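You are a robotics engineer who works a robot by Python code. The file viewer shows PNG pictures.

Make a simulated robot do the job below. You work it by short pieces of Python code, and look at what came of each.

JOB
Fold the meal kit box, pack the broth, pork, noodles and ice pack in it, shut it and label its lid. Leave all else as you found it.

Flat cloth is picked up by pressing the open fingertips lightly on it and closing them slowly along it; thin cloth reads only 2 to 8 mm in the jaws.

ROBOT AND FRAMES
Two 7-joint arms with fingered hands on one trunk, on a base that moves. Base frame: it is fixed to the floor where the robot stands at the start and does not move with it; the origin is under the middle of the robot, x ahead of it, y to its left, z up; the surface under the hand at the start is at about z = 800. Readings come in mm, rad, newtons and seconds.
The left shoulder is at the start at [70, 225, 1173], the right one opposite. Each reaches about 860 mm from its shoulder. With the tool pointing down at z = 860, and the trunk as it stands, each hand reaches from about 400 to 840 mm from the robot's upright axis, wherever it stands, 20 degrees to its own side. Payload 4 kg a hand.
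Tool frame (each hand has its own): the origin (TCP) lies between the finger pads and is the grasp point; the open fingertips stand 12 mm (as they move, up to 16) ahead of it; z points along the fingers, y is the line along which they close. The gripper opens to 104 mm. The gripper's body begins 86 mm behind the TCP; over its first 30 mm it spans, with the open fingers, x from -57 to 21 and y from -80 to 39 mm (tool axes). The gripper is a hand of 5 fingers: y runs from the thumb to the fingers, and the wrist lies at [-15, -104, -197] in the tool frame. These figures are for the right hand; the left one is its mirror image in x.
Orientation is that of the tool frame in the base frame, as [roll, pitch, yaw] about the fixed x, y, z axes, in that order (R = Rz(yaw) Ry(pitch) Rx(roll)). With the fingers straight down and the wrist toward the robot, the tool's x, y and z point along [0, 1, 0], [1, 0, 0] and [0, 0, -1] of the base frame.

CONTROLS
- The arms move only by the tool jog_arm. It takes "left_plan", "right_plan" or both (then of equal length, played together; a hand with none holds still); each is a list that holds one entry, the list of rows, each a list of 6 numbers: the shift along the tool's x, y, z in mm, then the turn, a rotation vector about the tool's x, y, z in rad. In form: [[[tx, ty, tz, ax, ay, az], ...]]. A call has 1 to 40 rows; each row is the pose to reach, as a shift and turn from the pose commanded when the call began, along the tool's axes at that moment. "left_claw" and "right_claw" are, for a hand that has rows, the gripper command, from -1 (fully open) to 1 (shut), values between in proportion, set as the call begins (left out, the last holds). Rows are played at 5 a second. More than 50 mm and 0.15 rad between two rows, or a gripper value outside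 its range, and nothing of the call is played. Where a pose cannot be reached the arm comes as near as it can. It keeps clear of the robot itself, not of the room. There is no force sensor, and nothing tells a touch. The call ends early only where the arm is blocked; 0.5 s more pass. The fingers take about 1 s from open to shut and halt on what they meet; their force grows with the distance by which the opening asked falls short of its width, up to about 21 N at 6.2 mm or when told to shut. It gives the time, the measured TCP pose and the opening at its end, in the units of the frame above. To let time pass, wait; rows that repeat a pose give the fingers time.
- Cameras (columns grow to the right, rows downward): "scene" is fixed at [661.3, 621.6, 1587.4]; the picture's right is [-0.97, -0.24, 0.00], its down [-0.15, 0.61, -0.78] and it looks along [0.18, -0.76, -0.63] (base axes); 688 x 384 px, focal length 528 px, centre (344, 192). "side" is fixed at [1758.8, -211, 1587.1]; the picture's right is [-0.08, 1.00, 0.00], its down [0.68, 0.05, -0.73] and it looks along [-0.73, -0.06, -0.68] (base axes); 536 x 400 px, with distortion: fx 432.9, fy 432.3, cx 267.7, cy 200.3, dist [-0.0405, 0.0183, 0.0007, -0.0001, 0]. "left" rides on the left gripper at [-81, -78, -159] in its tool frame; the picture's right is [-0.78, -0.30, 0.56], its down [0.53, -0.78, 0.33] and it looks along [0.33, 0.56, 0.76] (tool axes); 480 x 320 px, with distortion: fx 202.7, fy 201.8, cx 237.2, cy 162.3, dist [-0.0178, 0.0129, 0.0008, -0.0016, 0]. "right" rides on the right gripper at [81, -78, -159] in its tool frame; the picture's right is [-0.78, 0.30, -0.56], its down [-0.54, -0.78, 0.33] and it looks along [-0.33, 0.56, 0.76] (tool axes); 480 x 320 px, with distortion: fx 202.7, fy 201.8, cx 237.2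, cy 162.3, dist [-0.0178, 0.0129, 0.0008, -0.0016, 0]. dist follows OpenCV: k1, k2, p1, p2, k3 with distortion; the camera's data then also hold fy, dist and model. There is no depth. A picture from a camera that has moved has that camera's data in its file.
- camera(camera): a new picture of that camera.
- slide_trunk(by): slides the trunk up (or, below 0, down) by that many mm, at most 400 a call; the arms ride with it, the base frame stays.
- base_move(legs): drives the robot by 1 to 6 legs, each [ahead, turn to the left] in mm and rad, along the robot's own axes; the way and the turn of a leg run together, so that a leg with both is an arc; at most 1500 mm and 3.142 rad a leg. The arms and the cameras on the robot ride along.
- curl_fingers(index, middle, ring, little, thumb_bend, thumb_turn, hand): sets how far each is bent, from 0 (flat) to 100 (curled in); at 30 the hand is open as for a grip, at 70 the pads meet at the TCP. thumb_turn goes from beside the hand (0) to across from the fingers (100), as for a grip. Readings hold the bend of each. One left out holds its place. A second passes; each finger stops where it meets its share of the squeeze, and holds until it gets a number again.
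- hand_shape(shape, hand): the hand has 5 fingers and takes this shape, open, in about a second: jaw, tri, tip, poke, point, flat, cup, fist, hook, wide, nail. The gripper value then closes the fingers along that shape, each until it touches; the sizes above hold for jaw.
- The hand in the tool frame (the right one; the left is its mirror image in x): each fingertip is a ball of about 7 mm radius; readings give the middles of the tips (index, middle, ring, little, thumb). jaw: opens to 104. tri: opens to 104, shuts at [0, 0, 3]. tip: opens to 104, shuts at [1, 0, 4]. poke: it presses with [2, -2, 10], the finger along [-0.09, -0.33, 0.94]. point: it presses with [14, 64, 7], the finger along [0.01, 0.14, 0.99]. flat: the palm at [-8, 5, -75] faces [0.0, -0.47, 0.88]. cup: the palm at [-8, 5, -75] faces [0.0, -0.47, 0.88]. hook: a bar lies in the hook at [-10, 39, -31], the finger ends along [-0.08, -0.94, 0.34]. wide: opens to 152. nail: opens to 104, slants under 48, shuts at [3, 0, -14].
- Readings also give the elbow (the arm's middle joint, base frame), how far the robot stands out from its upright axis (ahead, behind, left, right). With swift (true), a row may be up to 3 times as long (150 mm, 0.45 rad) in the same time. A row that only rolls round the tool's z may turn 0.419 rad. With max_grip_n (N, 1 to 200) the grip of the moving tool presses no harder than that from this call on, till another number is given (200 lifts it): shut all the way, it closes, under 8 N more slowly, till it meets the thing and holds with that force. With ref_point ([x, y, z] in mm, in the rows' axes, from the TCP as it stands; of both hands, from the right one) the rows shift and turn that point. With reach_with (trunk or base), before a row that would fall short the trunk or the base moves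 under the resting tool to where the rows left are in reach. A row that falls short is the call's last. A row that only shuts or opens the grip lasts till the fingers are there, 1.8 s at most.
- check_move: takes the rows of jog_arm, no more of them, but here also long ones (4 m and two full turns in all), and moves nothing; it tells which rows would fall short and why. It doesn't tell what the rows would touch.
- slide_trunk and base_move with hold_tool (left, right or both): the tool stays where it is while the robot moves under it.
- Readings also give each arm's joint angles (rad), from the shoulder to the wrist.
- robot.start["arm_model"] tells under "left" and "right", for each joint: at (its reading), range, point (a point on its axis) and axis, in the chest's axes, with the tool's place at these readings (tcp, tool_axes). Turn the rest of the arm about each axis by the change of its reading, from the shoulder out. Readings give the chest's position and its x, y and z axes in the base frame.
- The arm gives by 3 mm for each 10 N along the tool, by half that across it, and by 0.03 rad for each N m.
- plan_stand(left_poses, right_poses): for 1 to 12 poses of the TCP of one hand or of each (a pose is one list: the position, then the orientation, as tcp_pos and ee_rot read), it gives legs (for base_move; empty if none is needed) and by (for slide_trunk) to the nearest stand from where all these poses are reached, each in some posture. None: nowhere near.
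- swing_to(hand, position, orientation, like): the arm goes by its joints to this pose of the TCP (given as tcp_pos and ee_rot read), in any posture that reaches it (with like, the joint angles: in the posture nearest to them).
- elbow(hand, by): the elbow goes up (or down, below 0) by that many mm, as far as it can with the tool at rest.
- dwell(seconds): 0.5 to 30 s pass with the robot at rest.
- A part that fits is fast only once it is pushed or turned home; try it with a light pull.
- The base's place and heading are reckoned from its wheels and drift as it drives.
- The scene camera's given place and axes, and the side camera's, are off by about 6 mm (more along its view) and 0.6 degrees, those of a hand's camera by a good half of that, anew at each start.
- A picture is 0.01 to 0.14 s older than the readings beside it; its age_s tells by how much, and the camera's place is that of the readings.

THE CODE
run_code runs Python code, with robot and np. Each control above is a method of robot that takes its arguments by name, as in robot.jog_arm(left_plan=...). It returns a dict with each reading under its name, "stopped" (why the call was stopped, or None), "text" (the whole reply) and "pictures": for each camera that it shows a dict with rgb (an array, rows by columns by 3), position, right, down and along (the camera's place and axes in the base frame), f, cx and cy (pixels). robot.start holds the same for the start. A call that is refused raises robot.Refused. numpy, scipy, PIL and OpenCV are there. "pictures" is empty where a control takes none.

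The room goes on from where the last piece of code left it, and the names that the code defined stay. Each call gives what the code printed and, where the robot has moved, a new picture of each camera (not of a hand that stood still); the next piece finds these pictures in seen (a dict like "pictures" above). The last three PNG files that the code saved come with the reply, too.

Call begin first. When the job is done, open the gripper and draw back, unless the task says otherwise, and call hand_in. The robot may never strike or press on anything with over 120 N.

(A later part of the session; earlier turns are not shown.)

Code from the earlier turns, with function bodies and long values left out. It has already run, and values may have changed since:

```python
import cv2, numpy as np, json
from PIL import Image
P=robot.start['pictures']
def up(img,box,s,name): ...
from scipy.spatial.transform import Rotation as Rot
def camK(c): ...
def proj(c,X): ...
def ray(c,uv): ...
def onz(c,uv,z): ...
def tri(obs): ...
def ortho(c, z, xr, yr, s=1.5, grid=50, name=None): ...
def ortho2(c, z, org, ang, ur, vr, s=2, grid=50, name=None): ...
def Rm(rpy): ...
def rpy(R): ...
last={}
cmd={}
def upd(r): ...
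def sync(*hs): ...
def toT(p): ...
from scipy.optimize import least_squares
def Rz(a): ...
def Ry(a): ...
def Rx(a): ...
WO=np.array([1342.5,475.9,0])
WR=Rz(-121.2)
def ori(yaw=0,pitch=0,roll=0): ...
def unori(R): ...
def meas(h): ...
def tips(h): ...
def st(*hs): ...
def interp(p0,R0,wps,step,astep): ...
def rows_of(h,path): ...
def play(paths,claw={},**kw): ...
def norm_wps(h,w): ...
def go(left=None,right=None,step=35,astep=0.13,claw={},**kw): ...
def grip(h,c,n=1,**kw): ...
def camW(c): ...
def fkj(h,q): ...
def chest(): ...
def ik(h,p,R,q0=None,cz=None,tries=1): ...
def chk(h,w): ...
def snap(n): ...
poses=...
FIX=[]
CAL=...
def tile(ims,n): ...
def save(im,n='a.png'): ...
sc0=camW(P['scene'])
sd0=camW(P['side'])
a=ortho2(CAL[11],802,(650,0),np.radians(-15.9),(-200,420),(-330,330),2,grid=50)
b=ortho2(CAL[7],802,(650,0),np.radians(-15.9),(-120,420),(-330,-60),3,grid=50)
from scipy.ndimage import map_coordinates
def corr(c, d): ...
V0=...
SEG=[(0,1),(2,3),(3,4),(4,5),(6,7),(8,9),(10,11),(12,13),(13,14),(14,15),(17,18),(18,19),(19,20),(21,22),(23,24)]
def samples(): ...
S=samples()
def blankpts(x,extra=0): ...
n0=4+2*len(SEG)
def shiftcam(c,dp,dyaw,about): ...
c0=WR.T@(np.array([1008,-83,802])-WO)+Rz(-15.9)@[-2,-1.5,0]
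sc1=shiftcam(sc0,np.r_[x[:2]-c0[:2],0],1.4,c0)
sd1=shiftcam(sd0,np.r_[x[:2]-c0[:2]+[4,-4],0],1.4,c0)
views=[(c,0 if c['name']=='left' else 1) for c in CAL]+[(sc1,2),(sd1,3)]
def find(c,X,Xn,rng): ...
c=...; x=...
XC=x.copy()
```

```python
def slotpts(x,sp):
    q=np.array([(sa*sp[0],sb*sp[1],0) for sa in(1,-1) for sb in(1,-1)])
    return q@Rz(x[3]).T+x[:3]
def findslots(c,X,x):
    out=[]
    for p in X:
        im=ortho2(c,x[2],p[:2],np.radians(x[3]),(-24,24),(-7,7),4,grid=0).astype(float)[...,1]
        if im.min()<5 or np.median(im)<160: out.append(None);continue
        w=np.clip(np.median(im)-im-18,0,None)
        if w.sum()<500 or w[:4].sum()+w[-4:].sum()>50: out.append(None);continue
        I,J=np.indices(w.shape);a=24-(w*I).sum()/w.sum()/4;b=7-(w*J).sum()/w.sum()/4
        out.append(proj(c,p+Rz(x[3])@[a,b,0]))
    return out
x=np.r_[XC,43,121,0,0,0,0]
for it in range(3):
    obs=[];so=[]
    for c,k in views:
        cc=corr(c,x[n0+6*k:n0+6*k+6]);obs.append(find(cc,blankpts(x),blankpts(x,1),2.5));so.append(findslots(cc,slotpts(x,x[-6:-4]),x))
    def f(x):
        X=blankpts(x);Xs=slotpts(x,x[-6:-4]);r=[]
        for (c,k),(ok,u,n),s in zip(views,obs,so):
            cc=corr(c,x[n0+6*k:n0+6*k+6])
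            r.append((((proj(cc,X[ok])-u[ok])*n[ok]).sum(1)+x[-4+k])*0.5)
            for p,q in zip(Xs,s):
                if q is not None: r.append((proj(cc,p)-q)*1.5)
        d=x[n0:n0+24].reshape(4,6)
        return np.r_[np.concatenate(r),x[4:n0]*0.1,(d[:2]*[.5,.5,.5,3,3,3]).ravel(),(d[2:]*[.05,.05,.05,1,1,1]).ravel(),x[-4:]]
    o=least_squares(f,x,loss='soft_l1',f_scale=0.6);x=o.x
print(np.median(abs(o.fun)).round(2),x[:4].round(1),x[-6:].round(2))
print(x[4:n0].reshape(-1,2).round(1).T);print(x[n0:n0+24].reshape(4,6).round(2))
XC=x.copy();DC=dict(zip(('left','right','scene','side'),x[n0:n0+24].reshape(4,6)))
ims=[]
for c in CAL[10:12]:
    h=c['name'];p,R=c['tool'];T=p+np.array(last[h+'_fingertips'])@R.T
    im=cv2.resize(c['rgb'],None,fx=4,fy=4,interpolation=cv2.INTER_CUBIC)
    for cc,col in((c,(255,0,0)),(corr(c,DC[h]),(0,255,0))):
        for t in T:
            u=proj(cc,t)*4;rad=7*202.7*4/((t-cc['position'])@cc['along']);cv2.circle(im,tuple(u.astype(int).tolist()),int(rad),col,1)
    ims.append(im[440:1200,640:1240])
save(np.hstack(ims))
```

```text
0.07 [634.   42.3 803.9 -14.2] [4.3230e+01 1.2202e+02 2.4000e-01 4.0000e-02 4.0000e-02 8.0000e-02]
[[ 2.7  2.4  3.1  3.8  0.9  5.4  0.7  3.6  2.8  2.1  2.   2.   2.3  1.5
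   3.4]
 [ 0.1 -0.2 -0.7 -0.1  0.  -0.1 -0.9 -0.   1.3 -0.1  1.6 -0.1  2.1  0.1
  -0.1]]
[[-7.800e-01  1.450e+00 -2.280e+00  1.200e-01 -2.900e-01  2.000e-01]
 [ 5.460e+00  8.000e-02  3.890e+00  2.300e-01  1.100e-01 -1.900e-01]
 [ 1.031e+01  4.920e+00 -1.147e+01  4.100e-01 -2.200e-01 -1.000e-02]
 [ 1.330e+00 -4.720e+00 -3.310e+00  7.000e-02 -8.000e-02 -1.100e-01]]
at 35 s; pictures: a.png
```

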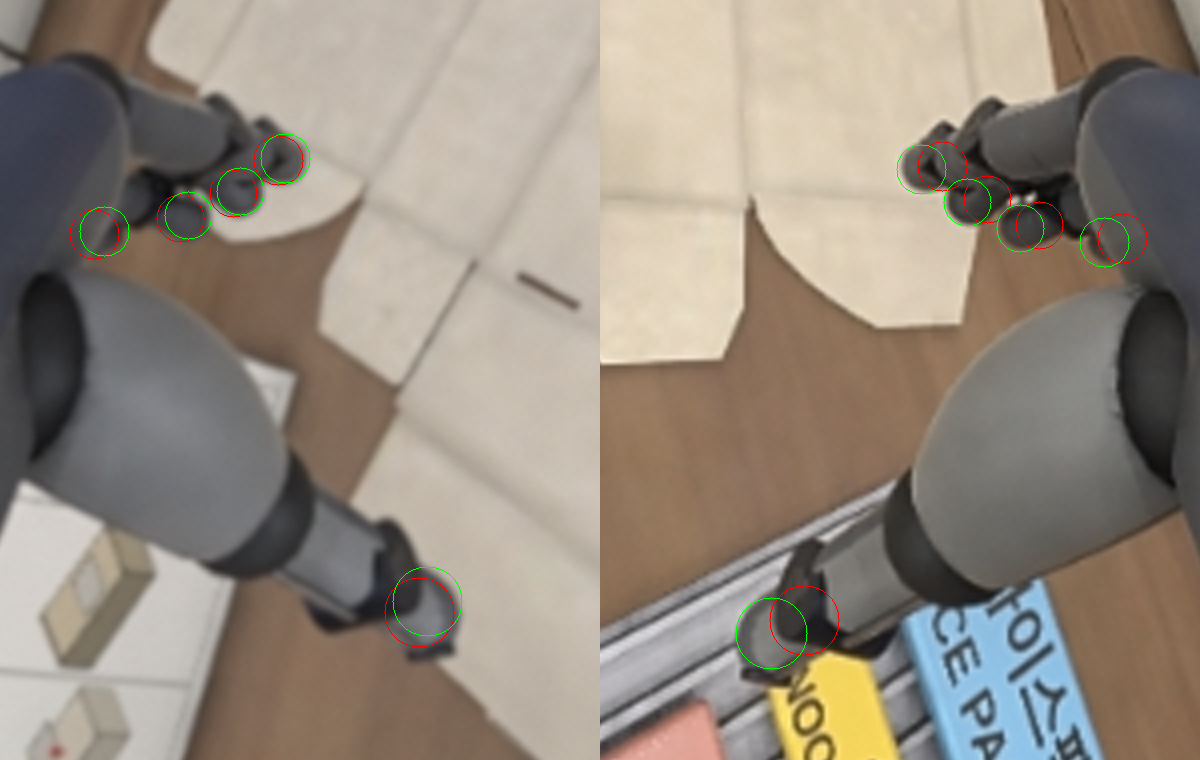

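```python
np.set_printoptions(suppress=True,linewidth=160)
SC=corr(sc1,DC['scene']);SD=corr(sd1,DC['side'])
def fixc(n,c):
    if n=='scene': o=dict(SC)
    elif n=='side': o=dict(SD)
    else: o=corr(camW(c),DC[n])
    o['rgb']=c['rgb'];o['name']=n;return o
def snap(n):
    r=robot.camera(camera=n); upd(r); c=fixc(n,r['pictures'][n])
    if n in('left','right'): c['tool']=meas(n)
    return c
ca=tri([(SC,(284,177)),(SD,(233.5,241))]);cb=tri([(SC,(321.5,59.5)),(SD,(174.5,131))]);cc_=tri([(SC,(189,115)),(SD,(92.5,376.5))])
print('card',ca,cb,cc_)
CARD=[ca[0],cb[0],cc_[0]]
go(left=((740,430,1010),ori(10,25,0)),right=((600,-200,1000),ori(20,10,0)),step=45)
c=snap('left')
U=CARD[2]-CARD[0];Vv=CARD[1]-CARD[0]
I,J=np.meshgrid(np.linspace(1.02,-.02,750),np.linspace(1.02,-.02,1050),indexing='ij')
uv=proj(c,CARD[0]+I[...,None]*Vv+J[...,None]*U)
save(cv2.remap(c['rgb'],(uv[...,0]-.5).astype('f4'),(uv[...,1]-.5).astype('f4'),cv2.INTER_CUBIC))
go(left=((600,120,960),ori(0,0,0)),right=((520,-130,960),ori(45,25,0)),step=45)
ims=[]
for s,cl in(('nail',-1),('nail',0.2),('nail',1),('poke',None),('point',None),('flat',None)):
    upd(robot.hand_shape(shape=s,hand='left'))
    if cl is not None: grip('left',cl,3)
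    print(s,cl,last['left_grip_width'],last['left_bend'],last['left_fingertips'])
    ims.append(snap('right')['rgb'])
save(tile(ims,3),'b.png')
```

```text
card (array([836.09125857, 226.37638716, 800.03720133]), [2.4, 2.4]) (array([ 978.92384725,  233.41236226, 1065.87734995]), [0.9, 0.9]) (array([820.25421526, 650.12700308, 806.15551236]), [1.0, 1.0])
nail -1 97.6 [31.0, 93.0, 95.0, 96.0, 30.0, 97.0] [[-0.2, 57.4, 1.5], [9.1, -3.3, -46.7], [25.5, -7.5, -55.5], [35.5, -8.6, -61.8], [-0.1, -59.6, 2.0]]
nail 0.2 41.7 [64.0, 93.0, 95.0, 96.0, 42.0, 100.0] [[-0.9, 28.6, -14.4], [9.1, -3.3, -46.7], [25.5, -7.5, -55.5], [36.6, -8.3, -62.0], [-0.8, -28.9, -15.5]]
nail 1 0.0 [77.0, 95.0, 97.0, 98.0, 50.0, 100.0] [[-5.3, 2.6, -13.7], [8.6, -5.4, -50.3], [25.9, -6.8, -58.3], [36.2, -8.8, -63.5], [-1.9, -7.5, -14.6]]
poke None 0.0 [70.0, 91.0, 93.0, 93.0, 100.0, 91.0] [[-1.6, 3.2, 3.6], [10.1, -2.6, -42.4], [24.3, -7.1, -52.5], [38.3, -9.1, -57.3], [-12.4, 1.6, -38.7]]
point None 0.0 [27.0, 98.0, 98.0, 96.0, 100.0, 56.0] [[-14.0, 64.8, -0.8], [8.9, -7.1, -54.1], [25.1, -10.2, -59.8], [37.5, -10.3, -60.8], [-19.4, 33.9, -26.6]]
flat None 96.0 [2.0, 6.0, 9.0, 17.0, 33.0, 18.0] [[-11.2, 93.6, -22.5], [9.6, 95.9, -11.0], [31.7, 87.2, -15.1], [55.1, 66.6, -27.1], [-42.2, 56.2, -47.4]]
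at 56 s; pictures: scene, right, left, side, a.png, b.png
```

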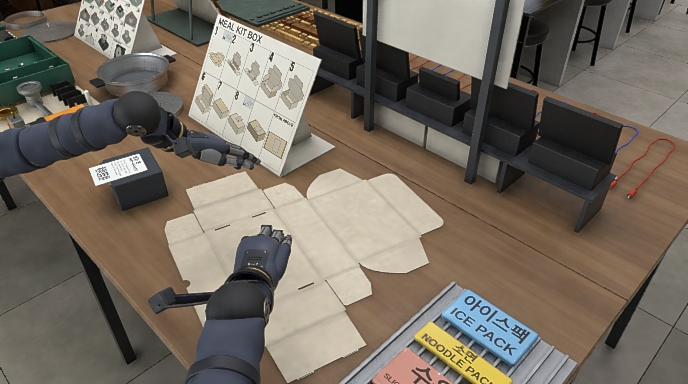

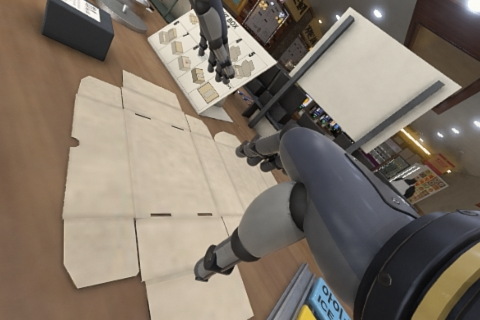

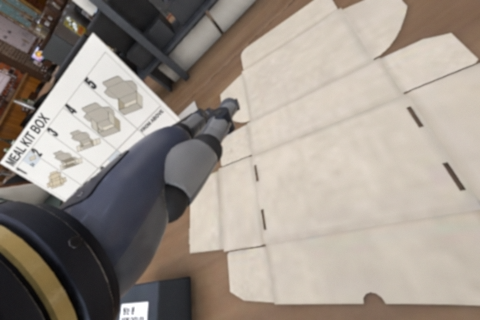

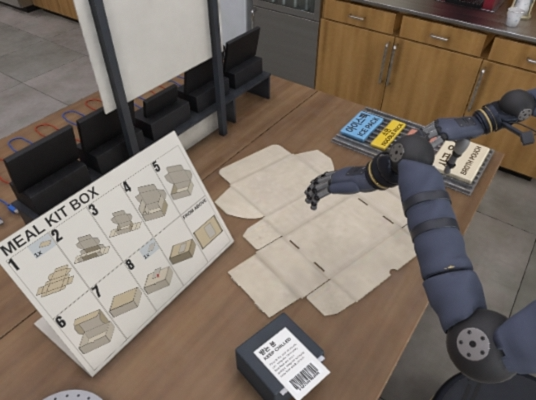

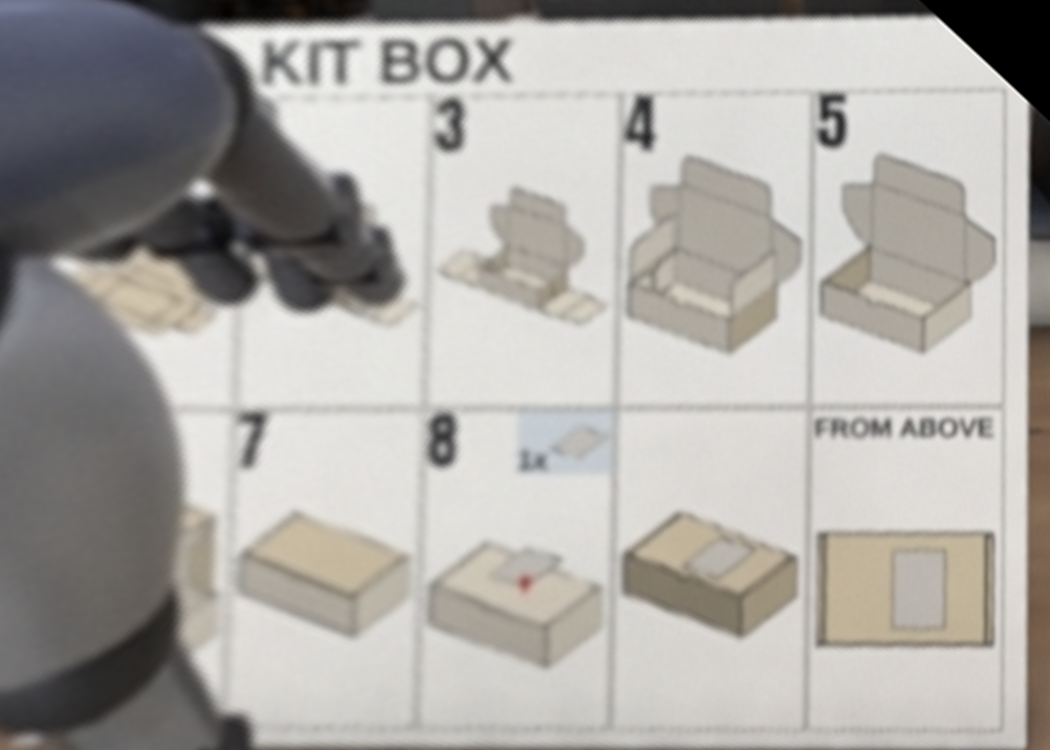

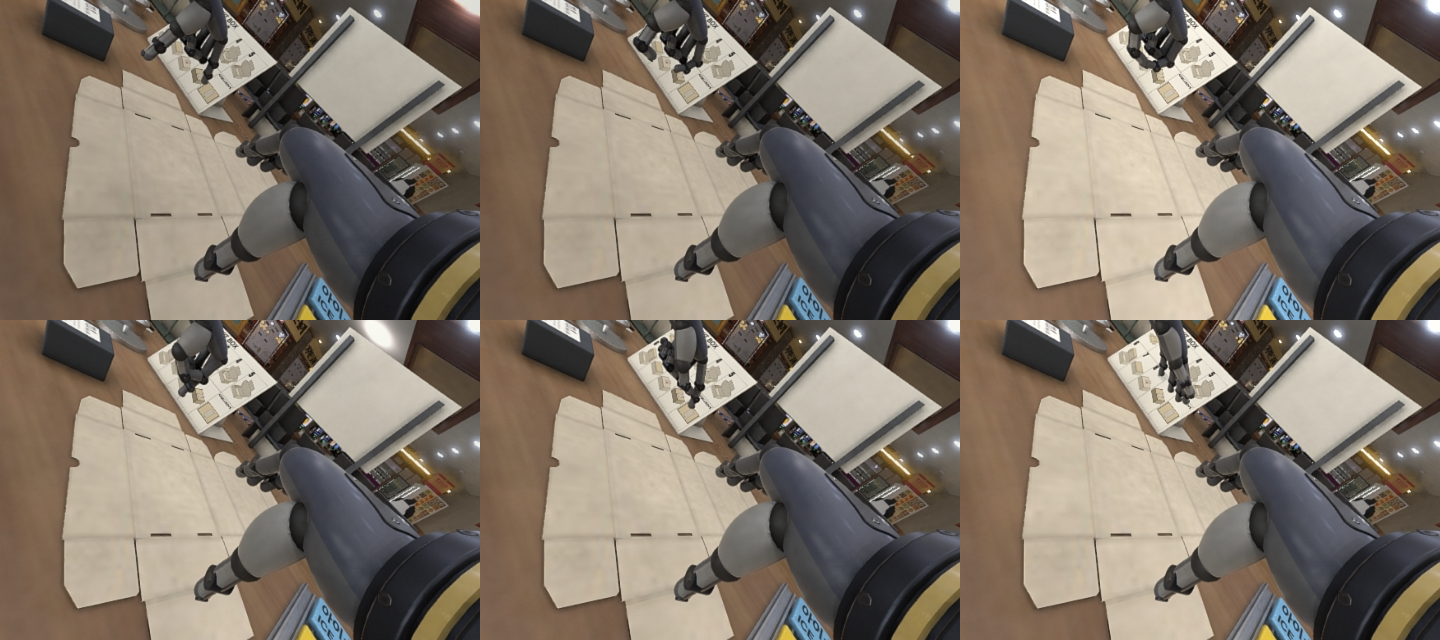

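```python
CAMT={'left':(np.array([-81,-78,-159.]),np.array([[-.776,-.297,.556],[.535,-.777,.332],[.334,.555,.762]])),
      'right':(np.array([81,-78,-159.]),np.array([[-.776,.297,-.556],[-.535,-.777,.332],[-.334,.555,.762]]))}
def camray(h,R,uv):
    v=np.array([(uv[0]-237)/202.7,(uv[1]-162)/202,1])@CAMT[h][1];return R@v/np.linalg.norm(v)
def lookpose(h,R,target,dist,uv=None):
    if uv is None: uv=(330,130) if h=='left' else (150,130)
    return (np.array(target)-camray(h,R,uv)*dist-R@CAMT[h][0],R)
upd(robot.hand_shape(shape='nail',hand='left'));grip('left',0.2,3)
Rr_=ori(25,0,35);print(camray('right',Rr_,(120,130)))
Rl_=ori(-10,0,25)
tp=np.array([620,60,980.])
lp=lookpose('right',Rr_,tp,135,(120,130));print(lp[0],ik('right',*lp),ik('left',tp,Rl_),Rl_[:,0],lp[0]+Rr_@CAMT['right'][0],tp+Rl_@CAMT['left'][0],tp+Rl_@[15,-104,-197])
```

```text
[ 0.12071097  0.7699935  -0.62652923]
[663.89508814  11.53443783 887.8765795 ] (np.float64(0.0), array([ 0.91,  0.1 , -0.81,  0.69,  1.39, -0.84, -0.17]), array([[ 336., -249., 1102.],
       [ 622., -146., 1041.]])) (np.float64(0.0), array([ 0.91,  0.19, -1.03,  1.49,  0.12, -1.62,  0.59]), array([[ 338.,  262., 1098.],
       [ 505.,    9., 1165.]])) [0.1573787  0.89253894 0.42261826] [ 603.70401945  -43.94912232 1064.58144588] [ 518.76880525  -64.92653668 1089.87085894] [ 505.48345659    9.45653958 1164.88190797]
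at 59 s; pictures: scene, left, side
```

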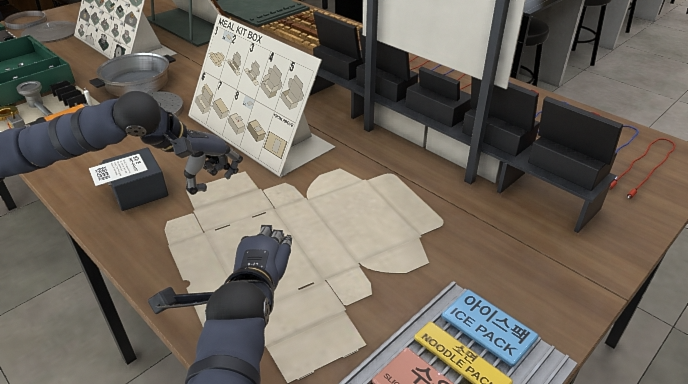

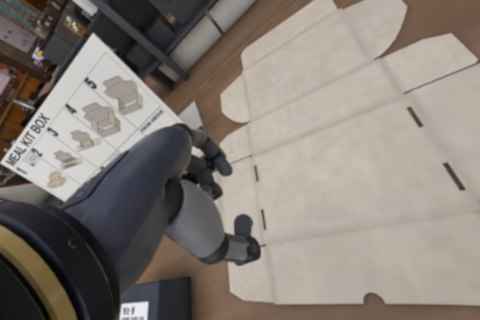

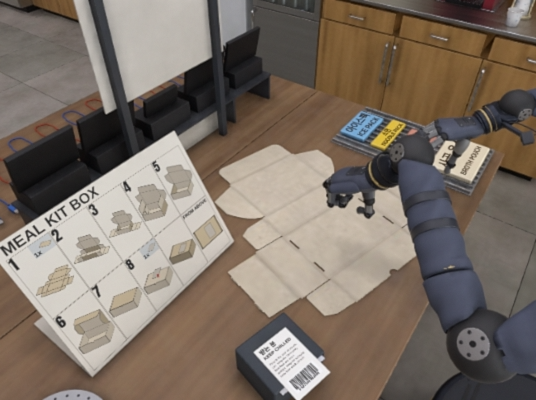

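```python
Rr_=ori(20,0,58);Rl_=ori(0,0,0)
tp=np.array([640,90,1020.])
lp=lookpose('right',Rr_,tp+[0,0,14],160,(110,110));print(camray('right',Rr_,(110,110)),lp[0],ik('right',*lp),lp[0]+Rr_@CAMT['right'][0],tp+Rl_@CAMT['left'][0])
if ik('right',*lp)[0]<1:
    go(left=(tp,Rl_),right=lp,step=30)
    ims=[]
    def sideview():
        c=snap('right');p,R=meas('left')
        I,J=np.meshgrid(np.arange(-110,30,.25),np.arange(-80,90,.25),indexing='ij')
        uv=proj(c,p+I[...,None]*R[:,2]+J[...,None]*R[:,1])
        im=cv2.remap(c['rgb'],(uv[...,0]-.5).astype('f4'),(uv[...,1]-.5).astype('f4'),cv2.INTER_CUBIC)
        im=np.ascontiguousarray((255*(im/255.)**0.65).astype('u1'))
        for t in np.array(last['left_fingertips'])[[0,4]]: cv2.circle(im,(int((t[1]+80)*4),int((t[2]+110)*4)),3,(0,255,0),-1)
        for k in range(0,680,40): cv2.line(im,(k,550),(k,560),(255,255,0),1)
        for k in range(0,560,40): cv2.line(im,(0,k),(10,k),(255,255,0),1)
        cv2.drawMarker(im,(320,440),(255,0,0))
        return im
    for s,cl in(('nail',0.2),('nail',-1),('poke',None),('point',None)):
        upd(robot.hand_shape(shape=s,hand='left'))
        if cl is not None: grip('left',cl,3)
        ims.append(sideview())
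    save(tile(ims,2))
```

```text
[ 0.15304757  0.95706991 -0.24615773] [657.37122592  49.91934811 920.43617823] (np.float64(0.0), array([ 0.87,  0.02, -0.59,  0.58,  1.63, -0.89, -0.26]), array([[ 329., -227., 1091.],
       [ 619., -150., 1012.]])) [ 615.51238891  -63.13118561 1073.38523703] [ 562.    9. 1179.]
at 69 s; pictures: scene, right, left, side, a.png
```

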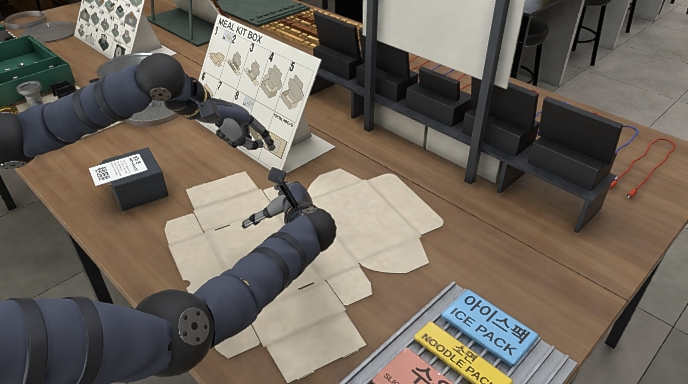

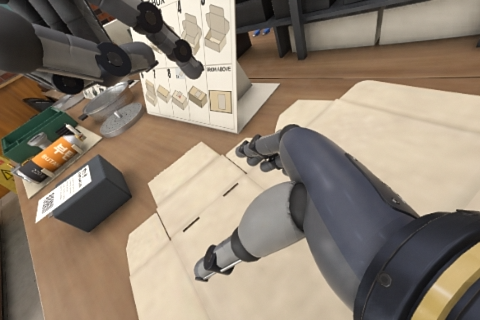

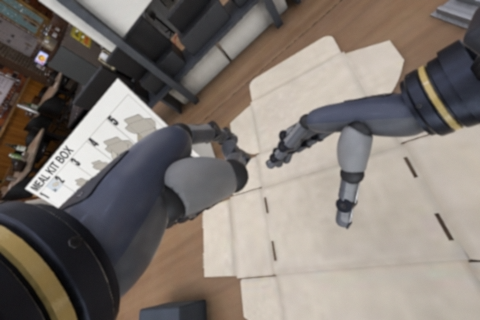

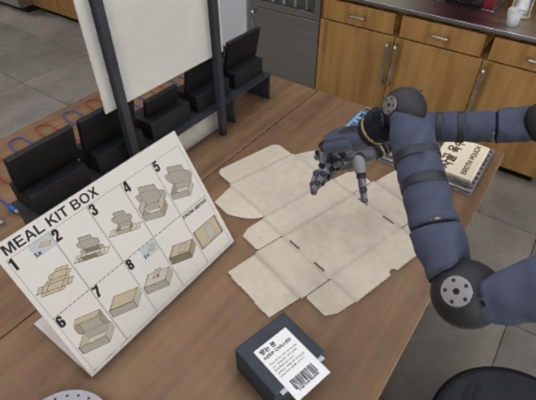

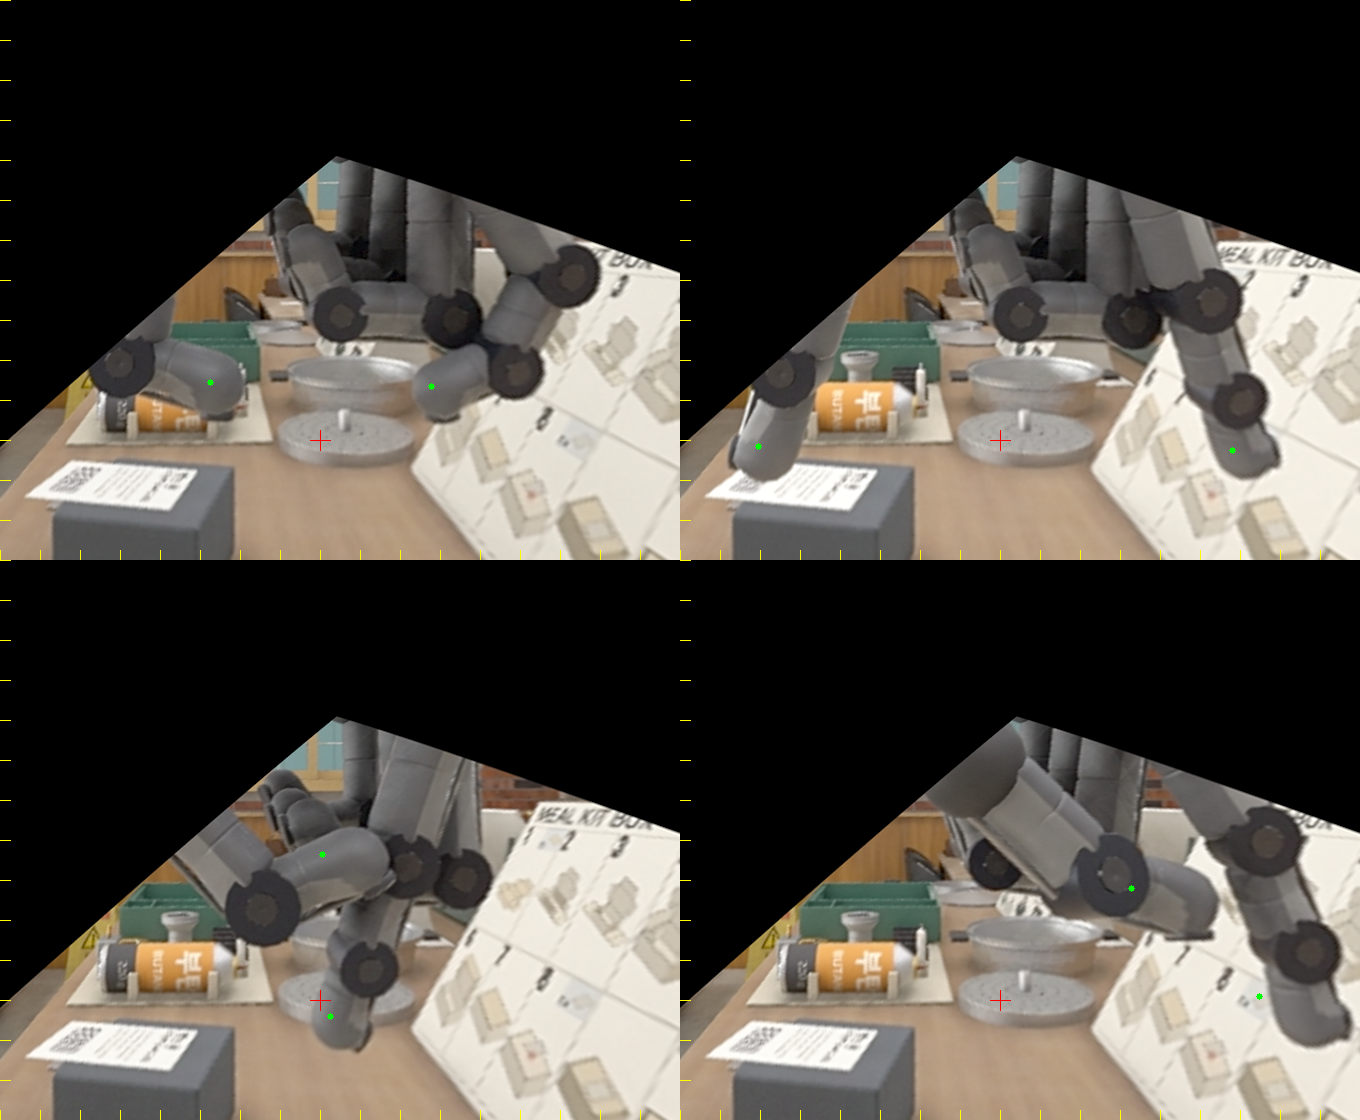

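```python
a=ortho2(SD,802,(0,0),0,(330,1150),(-620,620),1.1,grid=50);save(a)
def zoom(c,X,r=60,s=5):
    u=proj(c,X).astype(int);H,W_=c['rgb'].shape[:2]
    x0=int(np.clip(u[0]-r,0,W_-2*r));y0=int(np.clip(u[1]-r,0,H-2*r))
    im=np.ascontiguousarray(cv2.resize(c['rgb'][y0:y0+2*r,x0:x0+2*r],None,fx=s,fy=s,interpolation=cv2.INTER_CUBIC))
    for k in range((x0//20+1)*20,x0+2*r,20): cv2.putText(im,str(k),(int((k-x0)*s),12),0,.4,(0,255,0),1);cv2.line(im,(int((k-x0)*s),0),(int((k-x0)*s),6),(0,255,0))
    for k in range((y0//20+1)*20,y0+2*r,20): cv2.putText(im,str(k),(8,int((k-y0)*s)+4),0,.4,(0,255,0),1);cv2.line(im,(0,int((k-y0)*s)),(6,int((k-y0)*s)),(0,255,0))
    return im
# label corners, dispenser corners
def s_(x,y): return (80+x/3.5,130+y/3.5)
def d_(x,y): return (200+x/4,100+y/4)
for n,a_,b_ in(('lab far-right',s_(238,139),d_(342,907)),('lab far-left',s_(207,82),d_(213,1007)),('lab near-right',s_(52,194),d_(522,1089)),('disp far-right',s_(286,146),d_(335,849)),('disp far-left',s_(238,61),d_(142,1003))):
    X,e=tri([(SC,a_),(SD,b_)]);print(n,X.round(1),e)
```

```text
lab far-right [570.5 381.2 876.6] [0.2, 0.2]
lab far-left [586.7 456.6 877.1] [0.0, 0.0]
lab near-right [457.4 406.8 877.5] [0.3, 0.3]
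disp far-right [591.6 356.5 873.8] [0.4, 0.4]
disp far-left [615.7 472.3 872.6] [0.9, 0.9]
at 69 s; pictures: a.png
```

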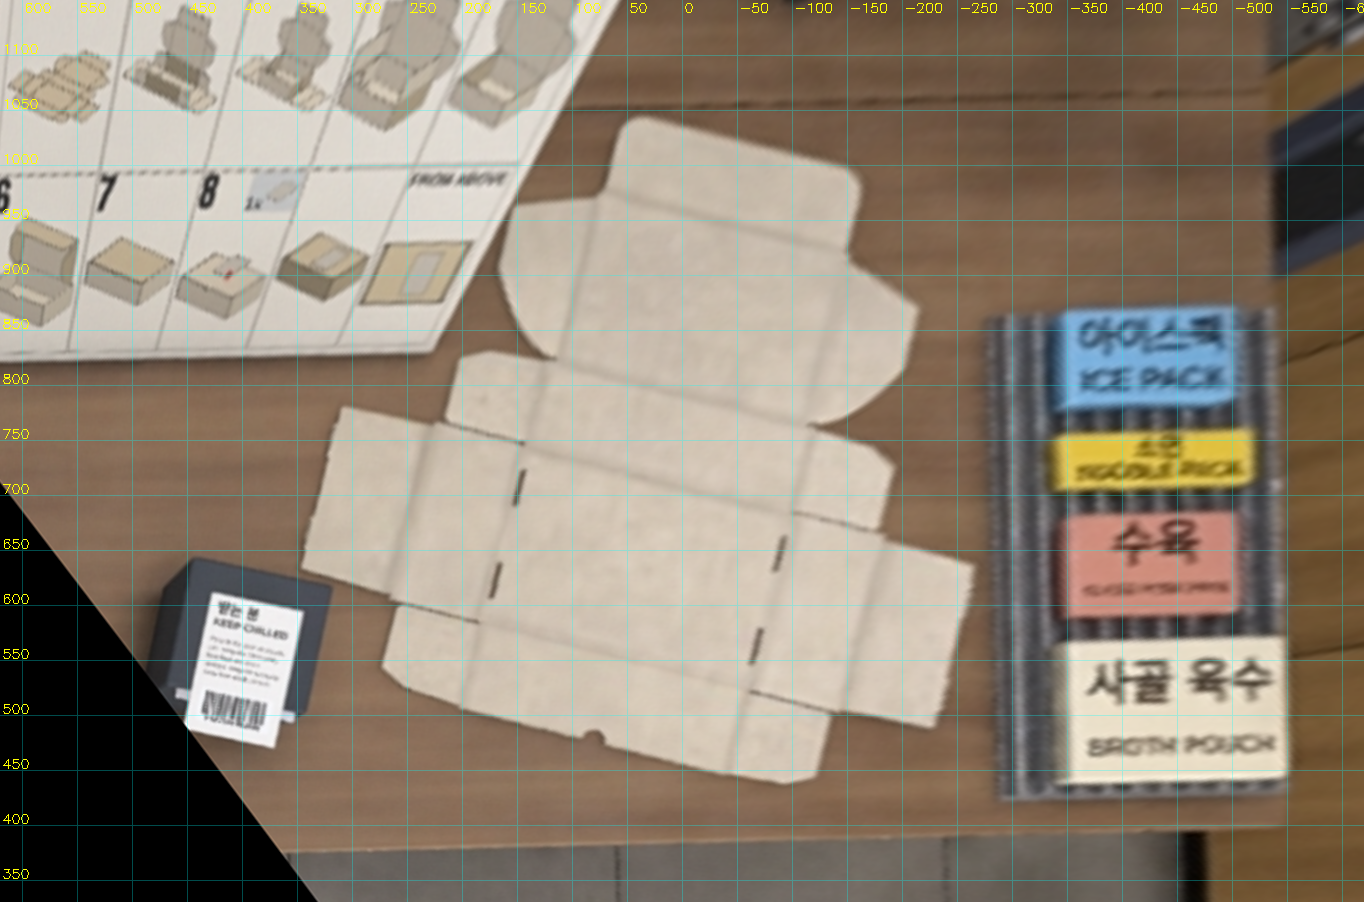

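```python
BOX=dict(x=634.0,y=42.3,z=803.0,yaw=-14.2,F=0,B=0,FL=0,FR=0,BL=0,BR=0,SL=0,SR=0,PL=0,PR=0,IL=0,IR=0,L=0,WL=0,WR=0,T=0)
def hinge(p,ax,ang):
    T=np.eye(4);R=Rot.from_rotvec(np.array(ax,float)*np.radians(ang)).as_matrix();T[:3,:3]=R;p=np.array([*p,0.]);T[:3,3]=p-R@p;return T
def sym(h): return h+[(a,-b) for a,b in h[::-1]]
def panels(B=None):
    B=B or BOX
    T0=np.eye(4);T0[:3,:3]=Rz(B['yaw'])@Ry(B.get('tp',0))@Rx(B.get('tr',0));T0[:3,3]=B['x'],B['y'],B['z']
    o={}
    o['base']=(T0,sym([(-82,127),(82,127)]))
    TF=T0@hinge((-82,0),(0,1,0),B['F']);o['F']=(TF,sym([(-153,0.1),(-156,8),(-162.7,11),(-162.7,124),(-82,124)]))
    TB=T0@hinge((82,0),(0,-1,0),B['B']);o['B']=(TB,sym([(82,124),(162.5,124)]))
    TL=TB@hinge((162.5,0),(0,-1,0),B['L']);o['L']=(TL,sym([(162.5,116),(321,116)]))
    o['T']=(TL@hinge((321,0),(0,-1,0),B['T']),sym([(321,112.5),(378,112.5),(391,107),(397,94)]))
    for s,m in(('L',1),('R',-1)):
        M=lambda l:[(a,b*m) for a,b in l]
        o['F'+s]=(TF@hinge((0,124*m),(m,0,0),B['F'+s]),M([(-84.5,124),(-161,124),(-157.5,175),(-146,202.5),(-87,202.5),(-84.5,200)]))
        o['B'+s]=(TB@hinge((0,124*m),(m,0,0),B['B'+s]),M([(84.5,124),(161,124),(157.5,175),(146,202.5),(87,202.5),(84.5,200)]))
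        TS=T0@hinge((0,127*m),(m,0,0),B['S'+s]);o['S'+s]=(TS,M([(-82.5,127),(-82.5,208),(82.5,208),(82.5,127)]))
        TP=TS@hinge((0,208*m),(m,0,0),B['P'+s]);o['P'+s]=(TP,M([(-79.5,208),(-79.5,213.5),(79.5,213.5),(79.5,208)]))
        o['I'+s]=(TP@hinge((0,213.5*m),(m,0,0),B['I'+s]),M([(-79.5,213.5),(-75.7,294),(75.7,294),(79.5,213.5)]))
        o['W'+s]=(TL@hinge((0,116*m),(m,0,0),B['W'+s]),M([(165,116),(171,137),(184,157),(207,174),(234,189),(292,189),(315,116)]))
    return o
def PP(name,a,b,h=0,B=None):
    return (panels(B)[name][0]@[a,b,h,1])[:3]
def bx(a,b,h=0): return PP('base',a,b,h)
def tob(p): return (np.array(p)-bx(0,0))@Rz(BOX['yaw'])
def bori(y=0,p=0,r=0): return Rz(BOX['yaw'])@ori(y,p,r)
def poly3(T,pl): return np.c_[np.array(pl),np.zeros(len(pl))]@T[:3,:3].T+T[:3,3]
def over(c,B=None,s=2,names=None,col=(255,0,0),crop=None):
    im=np.ascontiguousarray(cv2.resize(c['rgb'],None,fx=s,fy=s,interpolation=cv2.INTER_CUBIC))
    for n,(T,pl) in panels(B).items():
        if names and n not in names: continue
        X=poly3(T,pl)
        for p,q in zip(X,np.roll(X,-1,0)):
            Y=p+(q-p)*np.linspace(0,1,max(2,int(np.linalg.norm(q-p)/4)))[:,None]
            v=(Y-c['position'])@np.array([c['right'],c['down'],c['along']]).T
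            for u,w in zip(proj(c,Y)*s,v):
                if w[2]>0 and np.hypot(w[0],w[1])<1.6*w[2]: cv2.circle(im,(int(u[0]),int(u[1])),1,col,-1)
    if crop: im=im[int(crop[1]*s):int(crop[3]*s),int(crop[0]*s):int(crop[2]*s)]
    return im
def at(pt,R,off): return (np.array(pt,float)-R@np.array(off,float),R)
def fine(h):
    t=cmd[h];sync(h);go(**{h:t})
go(right=((520,-170,960),ori(0,0,0)),step=40)
upd(robot.hand_shape(shape='jaw',hand='left'));grip('left',-1)
upd(robot.hand_shape(shape='nail',hand='right'));grip('right',0.2,3)
print(last['right_bend'],last['right_fingertips'])
upd(robot.curl_fingers(index=95,hand='right'));print(last['right_bend'],last['right_fingertips'])
HL=(bx(10,50,40),bori(-80))
print(ik('left',*HL))
for a_,h_ in((-170,0),(-82,80),(-40,65)): print(ik('right',*at(bx(a_,-70,h_),bori(10),(0,-24,-6))))
```

```text
[63.0, 93.0, 95.0, 96.0, 42.0, 100.0] [[1.4, 28.3, -13.9], [-9.3, -3.7, -46.9], [-25.1, -6.9, -54.5], [-35.7, -7.8, -62.5], [0.7, -28.4, -15.4]]
[80.0, 93.0, 95.0, 96.0, 42.0, 100.0] [[5.3, 4.3, -23.7], [-9.3, -3.7, -46.9], [-25.1, -6.9, -54.5], [-35.7, -7.8, -62.5], [1.1, -29.1, -14.7]]
(np.float64(12.8), array([ 1.14,  0.02, -1.03,  0.12,  1.68, -1.24, -1.77]), array([[ 377.,  206., 1165.],
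       [ 664.,  191., 1045.]]))
(np.float64(0.0), array([ 0.71,  0.23, -1.47,  1.54,  0.09, -1.36,  1.5 ]), array([[ 280., -285., 1047.],
       [ 371.,    7.,  994.]]))
(np.float64(0.0), array([ 0.91,  0.25, -1.37,  1.5 ,  0.31, -1.35,  1.34]), array([[ 324., -295., 1097.],
       [ 456.,  -15., 1074.]]))
(np.float64(0.0), array([ 0.93,  0.22, -1.36,  1.32,  0.34, -1.23,  1.27]), array([[ 330., -284., 1102.],
       [ 497.,  -25., 1059.]]))
at 77 s; pictures: scene, right, left, side
```

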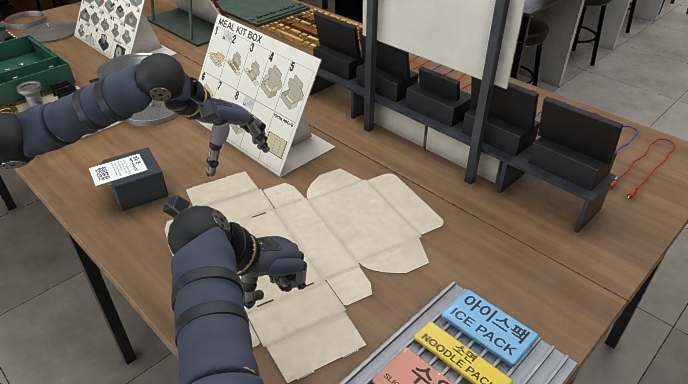

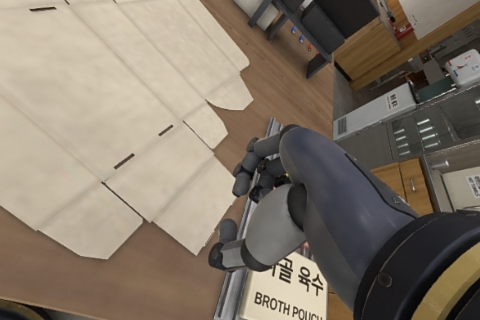

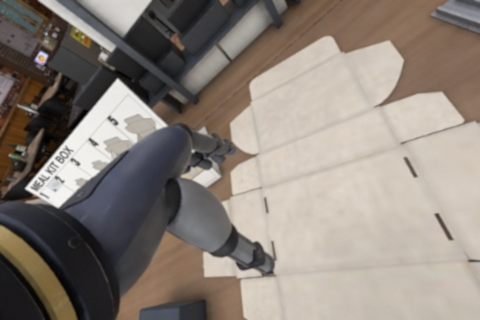

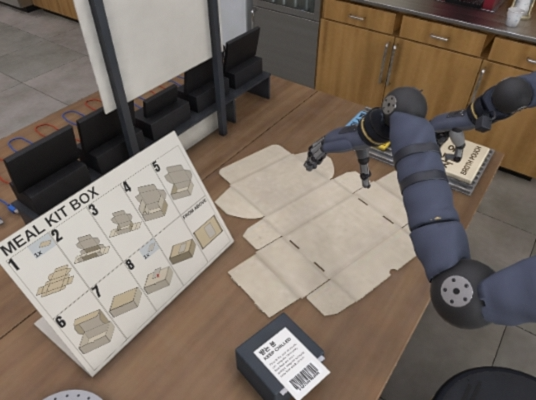

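```python
go(left=((600,150,1050),ori(-30,0,0)),right=((500,-170,1030),ori(0,0,0)),step=45)
upd(robot.slide_trunk(by=-110));sync()
HL=(bx(10,50,40),bori(-75))
print(ik('left',*HL))
go(left=HL);go(left=bx(10,50,20));fine('left');st('left')
for hh in (15,13,12,11,10,9,8):
    go(left=bx(10,50,hh));print(hh,(meas('left')[0]-cmd['left'][0]).round(1),tips('left')[[0,1,2,4],2].round(1),np.array(last['left_fingertips'])[[0,1,4]].tolist())
```

```text
(np.float64(0.0), array([ 1.07,  0.18, -0.67,  0.7 ,  1.28, -1.44, -1.31]), array([[ 367.,  265., 1040.],
       [ 670.,  193., 1040.]]))
left p [654.4  88.4 822.9] ori [-89.4   0.1  -0.1] err [-1.6  0.  -0.1] [-0.1  0.1 -0.2] w 98.4 q [ 1.07  0.19 -0.75  0.68  1.35 -1.39 -1.34]
15 [-1.5 -0.3 -1.1] [814.4 812.6 816.5 815. ] [[-5.6, 59.7, 2.6], [11.2, 59.4, 4.4], [-0.8, -58.9, 1.8]]
13 [-0.2 -0.4  1.3] [814.8 813.  816.9 815.4] [[-5.6, 59.7, 2.6], [11.2, 59.4, 4.4], [-0.8, -58.9, 1.8]]
12 [-1.6 -0.5 -0.3] [812.2 810.4 814.3 812.8] [[-5.6, 59.7, 2.6], [11.2, 59.4, 4.4], [-0.8, -58.9, 1.8]]
11 [-1.4  0.7  1.6] [813.1 811.3 815.2 813.7] [[-5.6, 59.7, 2.6], [11.2, 59.4, 4.4], [-0.8, -58.9, 1.8]]
10 [-2.9 -0.1  1.1] [811.6 809.8 813.7 812.2] [[-5.6, 59.7, 2.6], [11.2, 59.4, 4.4], [-0.8, -58.9, 1.8]]
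9 [-2.9 -0.1  2. ] [811.8 810.  813.9 811.8] [[-5.6, 59.7, 2.6], [11.2, 59.4, 4.4], [-0.8, -58.9, 1.8]]
8 [-2.9 -0.4  2.8] [811.6 809.9 813.8 811.8] [[-5.6, 59.7, 2.6], [11.2, 59.4, 4.4], [-1.1, -59.6, 1.5]]
at 87 s; pictures: scene, right, left, side
```

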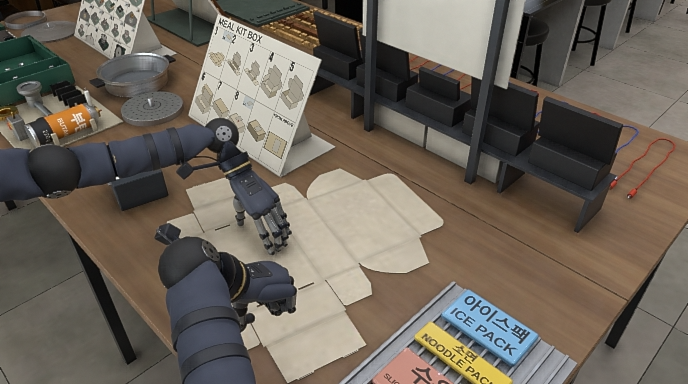

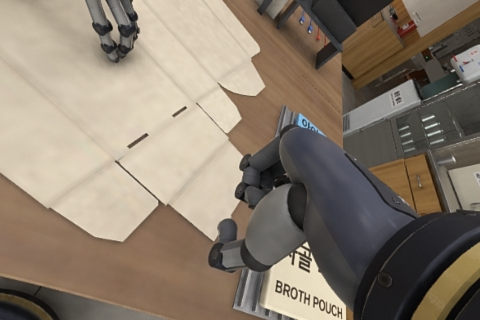

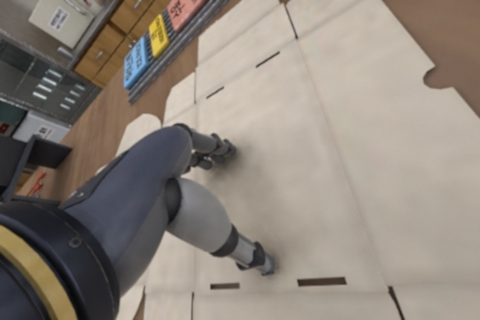

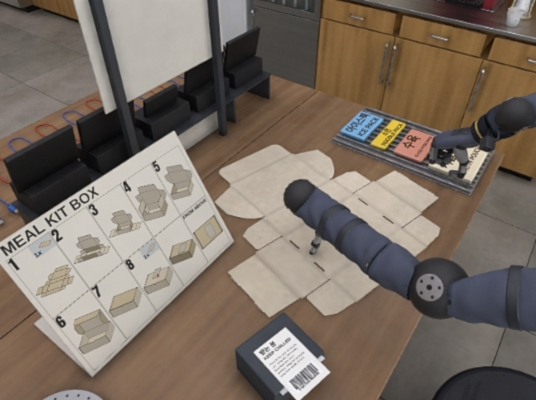

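```python
NAIL=np.array([1,-24,-6.])
Rn=bori(15,0,0)
def nl(a,b,h,R=None): return at(bx(a,b,h),Rn if R is None else R,NAIL)
go(right=[nl(-175,-70,80),nl(-175,-70,15)]);fine('right');st('right')
for hh in (6,3,1,0,-1,-2,-3,-4):
    go(right=nl(-175,-70,hh));print(hh,(meas('right')[0]-cmd['right'][0]).round(1),tips('right')[4].round(1),last['right_fingertips'][4])
def crop(c,X,r=40,s=6):
    u=proj(c,X).astype(int);H,W_=c['rgb'].shape[:2]
    x0=int(np.clip(u[0]-r,0,W_-2*r));y0=int(np.clip(u[1]-r,0,H-2*r))
    return cv2.resize(c['rgb'][y0:y0+2*r,x0:x0+2*r],None,fx=s,fy=s,interpolation=cv2.INTER_CUBIC)
save(crop(snap('right'),tips('right')[4]))
```

```text
right p [470.9  15.1 811.6] ori [ 0.9  0.  -0.2] err [-0.3 -1.6 -0.4] [-0.2 -0.   0.1] w 24.0 q [ 0.92  0.29 -1.45  1.86  0.31 -1.58  1.43]
6 [ 1.7 -0.1  2.8] [443.8  17.3 820.5] [1.1, -29.1, -14.7]
3 [ 0.7 -1.2 -0.2] [442.8  16.2 814.5] [1.1, -29.1, -14.7]
1 [ 1.8 -1.2  1.5] [443.8  16.3 814.2] [1.1, -29.1, -14.7]
0 [ 1.3 -0.7  0.1] [443.4  16.7 811.8] [1.1, -29.1, -14.7]
-1 [ 1.2 -0.7  1.1] [443.3  16.8 811.8] [1.1, -29.1, -14.7]
-2 [ 1.3 -1.3  0.5] [443.4  16.1 810.2] [1.1, -29.1, -14.7]
-3 [ 2.5 -0.8  1.5] [444.6  16.6 810.2] [1.1, -29.1, -14.7]
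-4 [ 0.2 -1.8 -0.2] [442.2  15.6 807.5] [1.1, -29.1, -14.7]
at 95 s; pictures: scene, right, side, a.png
```

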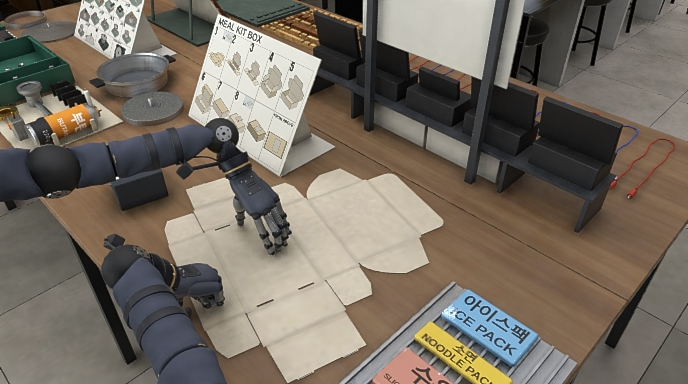

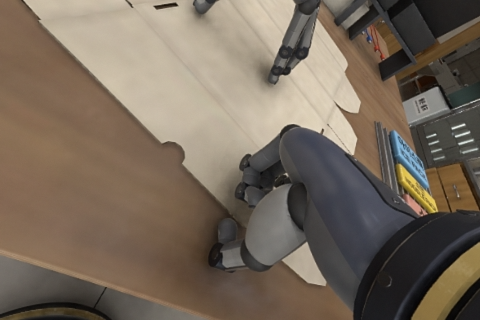

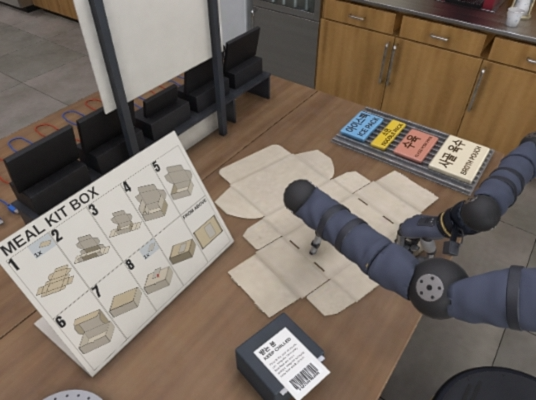

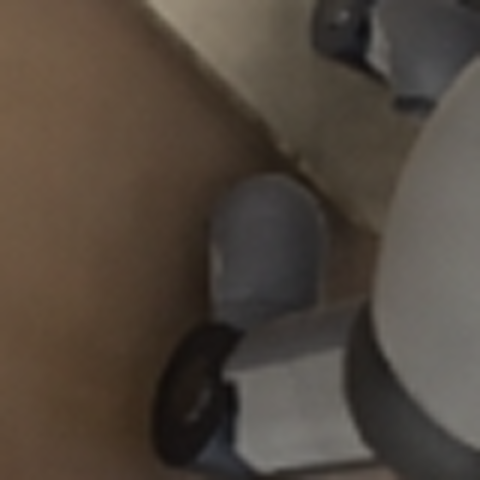

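```python
for hh in (-5,-6,-7):
    go(right=nl(-175,-70,hh));print(hh,(meas('right')[0]-cmd['right'][0]).round(1),tips('right')[4].round(1),last['right_fingertips'][4],last['right_bend'])
```

```text
-5 [ 2.3 -0.1  0.5] [444.4  17.3 807.2] [1.1, -29.1, -14.7] [95.0, 93.0, 95.0, 96.0, 42.0, 100.0]
-6 [ 2.5 -0.1  1. ] [444.6  17.3 806.7] [1.1, -29.1, -14.7] [95.0, 93.0, 95.0, 96.0, 42.0, 100.0]
-7 [ 2.4 -0.1  2. ] [444.6  18.  806.8] [1.8, -29.0, -14.8] [95.0, 93.0, 95.0, 96.0, 42.0, 100.0]
at 96 s; pictures: scene, side
```

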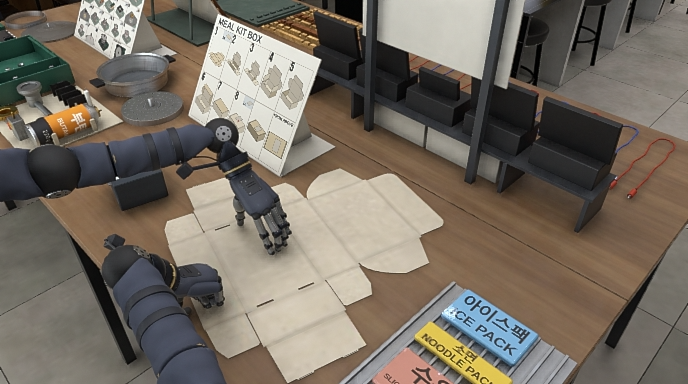

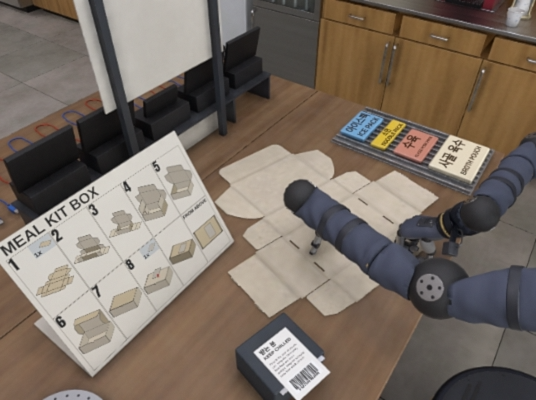

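```python
ims=[]
def rep(h): 
    return (tob(meas(h)[0])-tob(cmd[h][0])).round(1)
for a_ in(-167,-163,-160):
    go(right=nl(a_,-70,-6.5),step=3);print(a_,rep('right'),tob(tips('right')[4]).round(1),last['right_fingertips'][4]);ims.append(crop(snap('right'),tips('right')[4],40,4))
for ang in(5,12):
    r_=78;go(right=nl(-82-r_*np.cos(np.radians(ang)),-70,-5+r_*np.sin(np.radians(ang))),step=3);print(ang,rep('right'),tob(tips('right')[4]).round(1));ims.append(crop(snap('right'),tips('right')[4],40,4))
save(tile(ims,5))
```

```text
-167 [ 1.1 -1.2  2. ] [-170.2  -72.5    4.8] [1.0, -28.4, -15.3]
-163 [ 1.5 -1.   2.5] [-166.4  -70.9    5.2] [2.3, -28.7, -15.2]
-160 [-0.3  0.4  3.5] [-166.5  -69.9    6.2] [2.4, -30.1, -15.2]
5 [ 0.3 -0.6  0.1] [-164.1  -71.8   10.2]
12 [ 0.3 -0.4  0.3] [-162.6  -71.6   19.8]
at 102 s; pictures: scene, right, side, a.png
```

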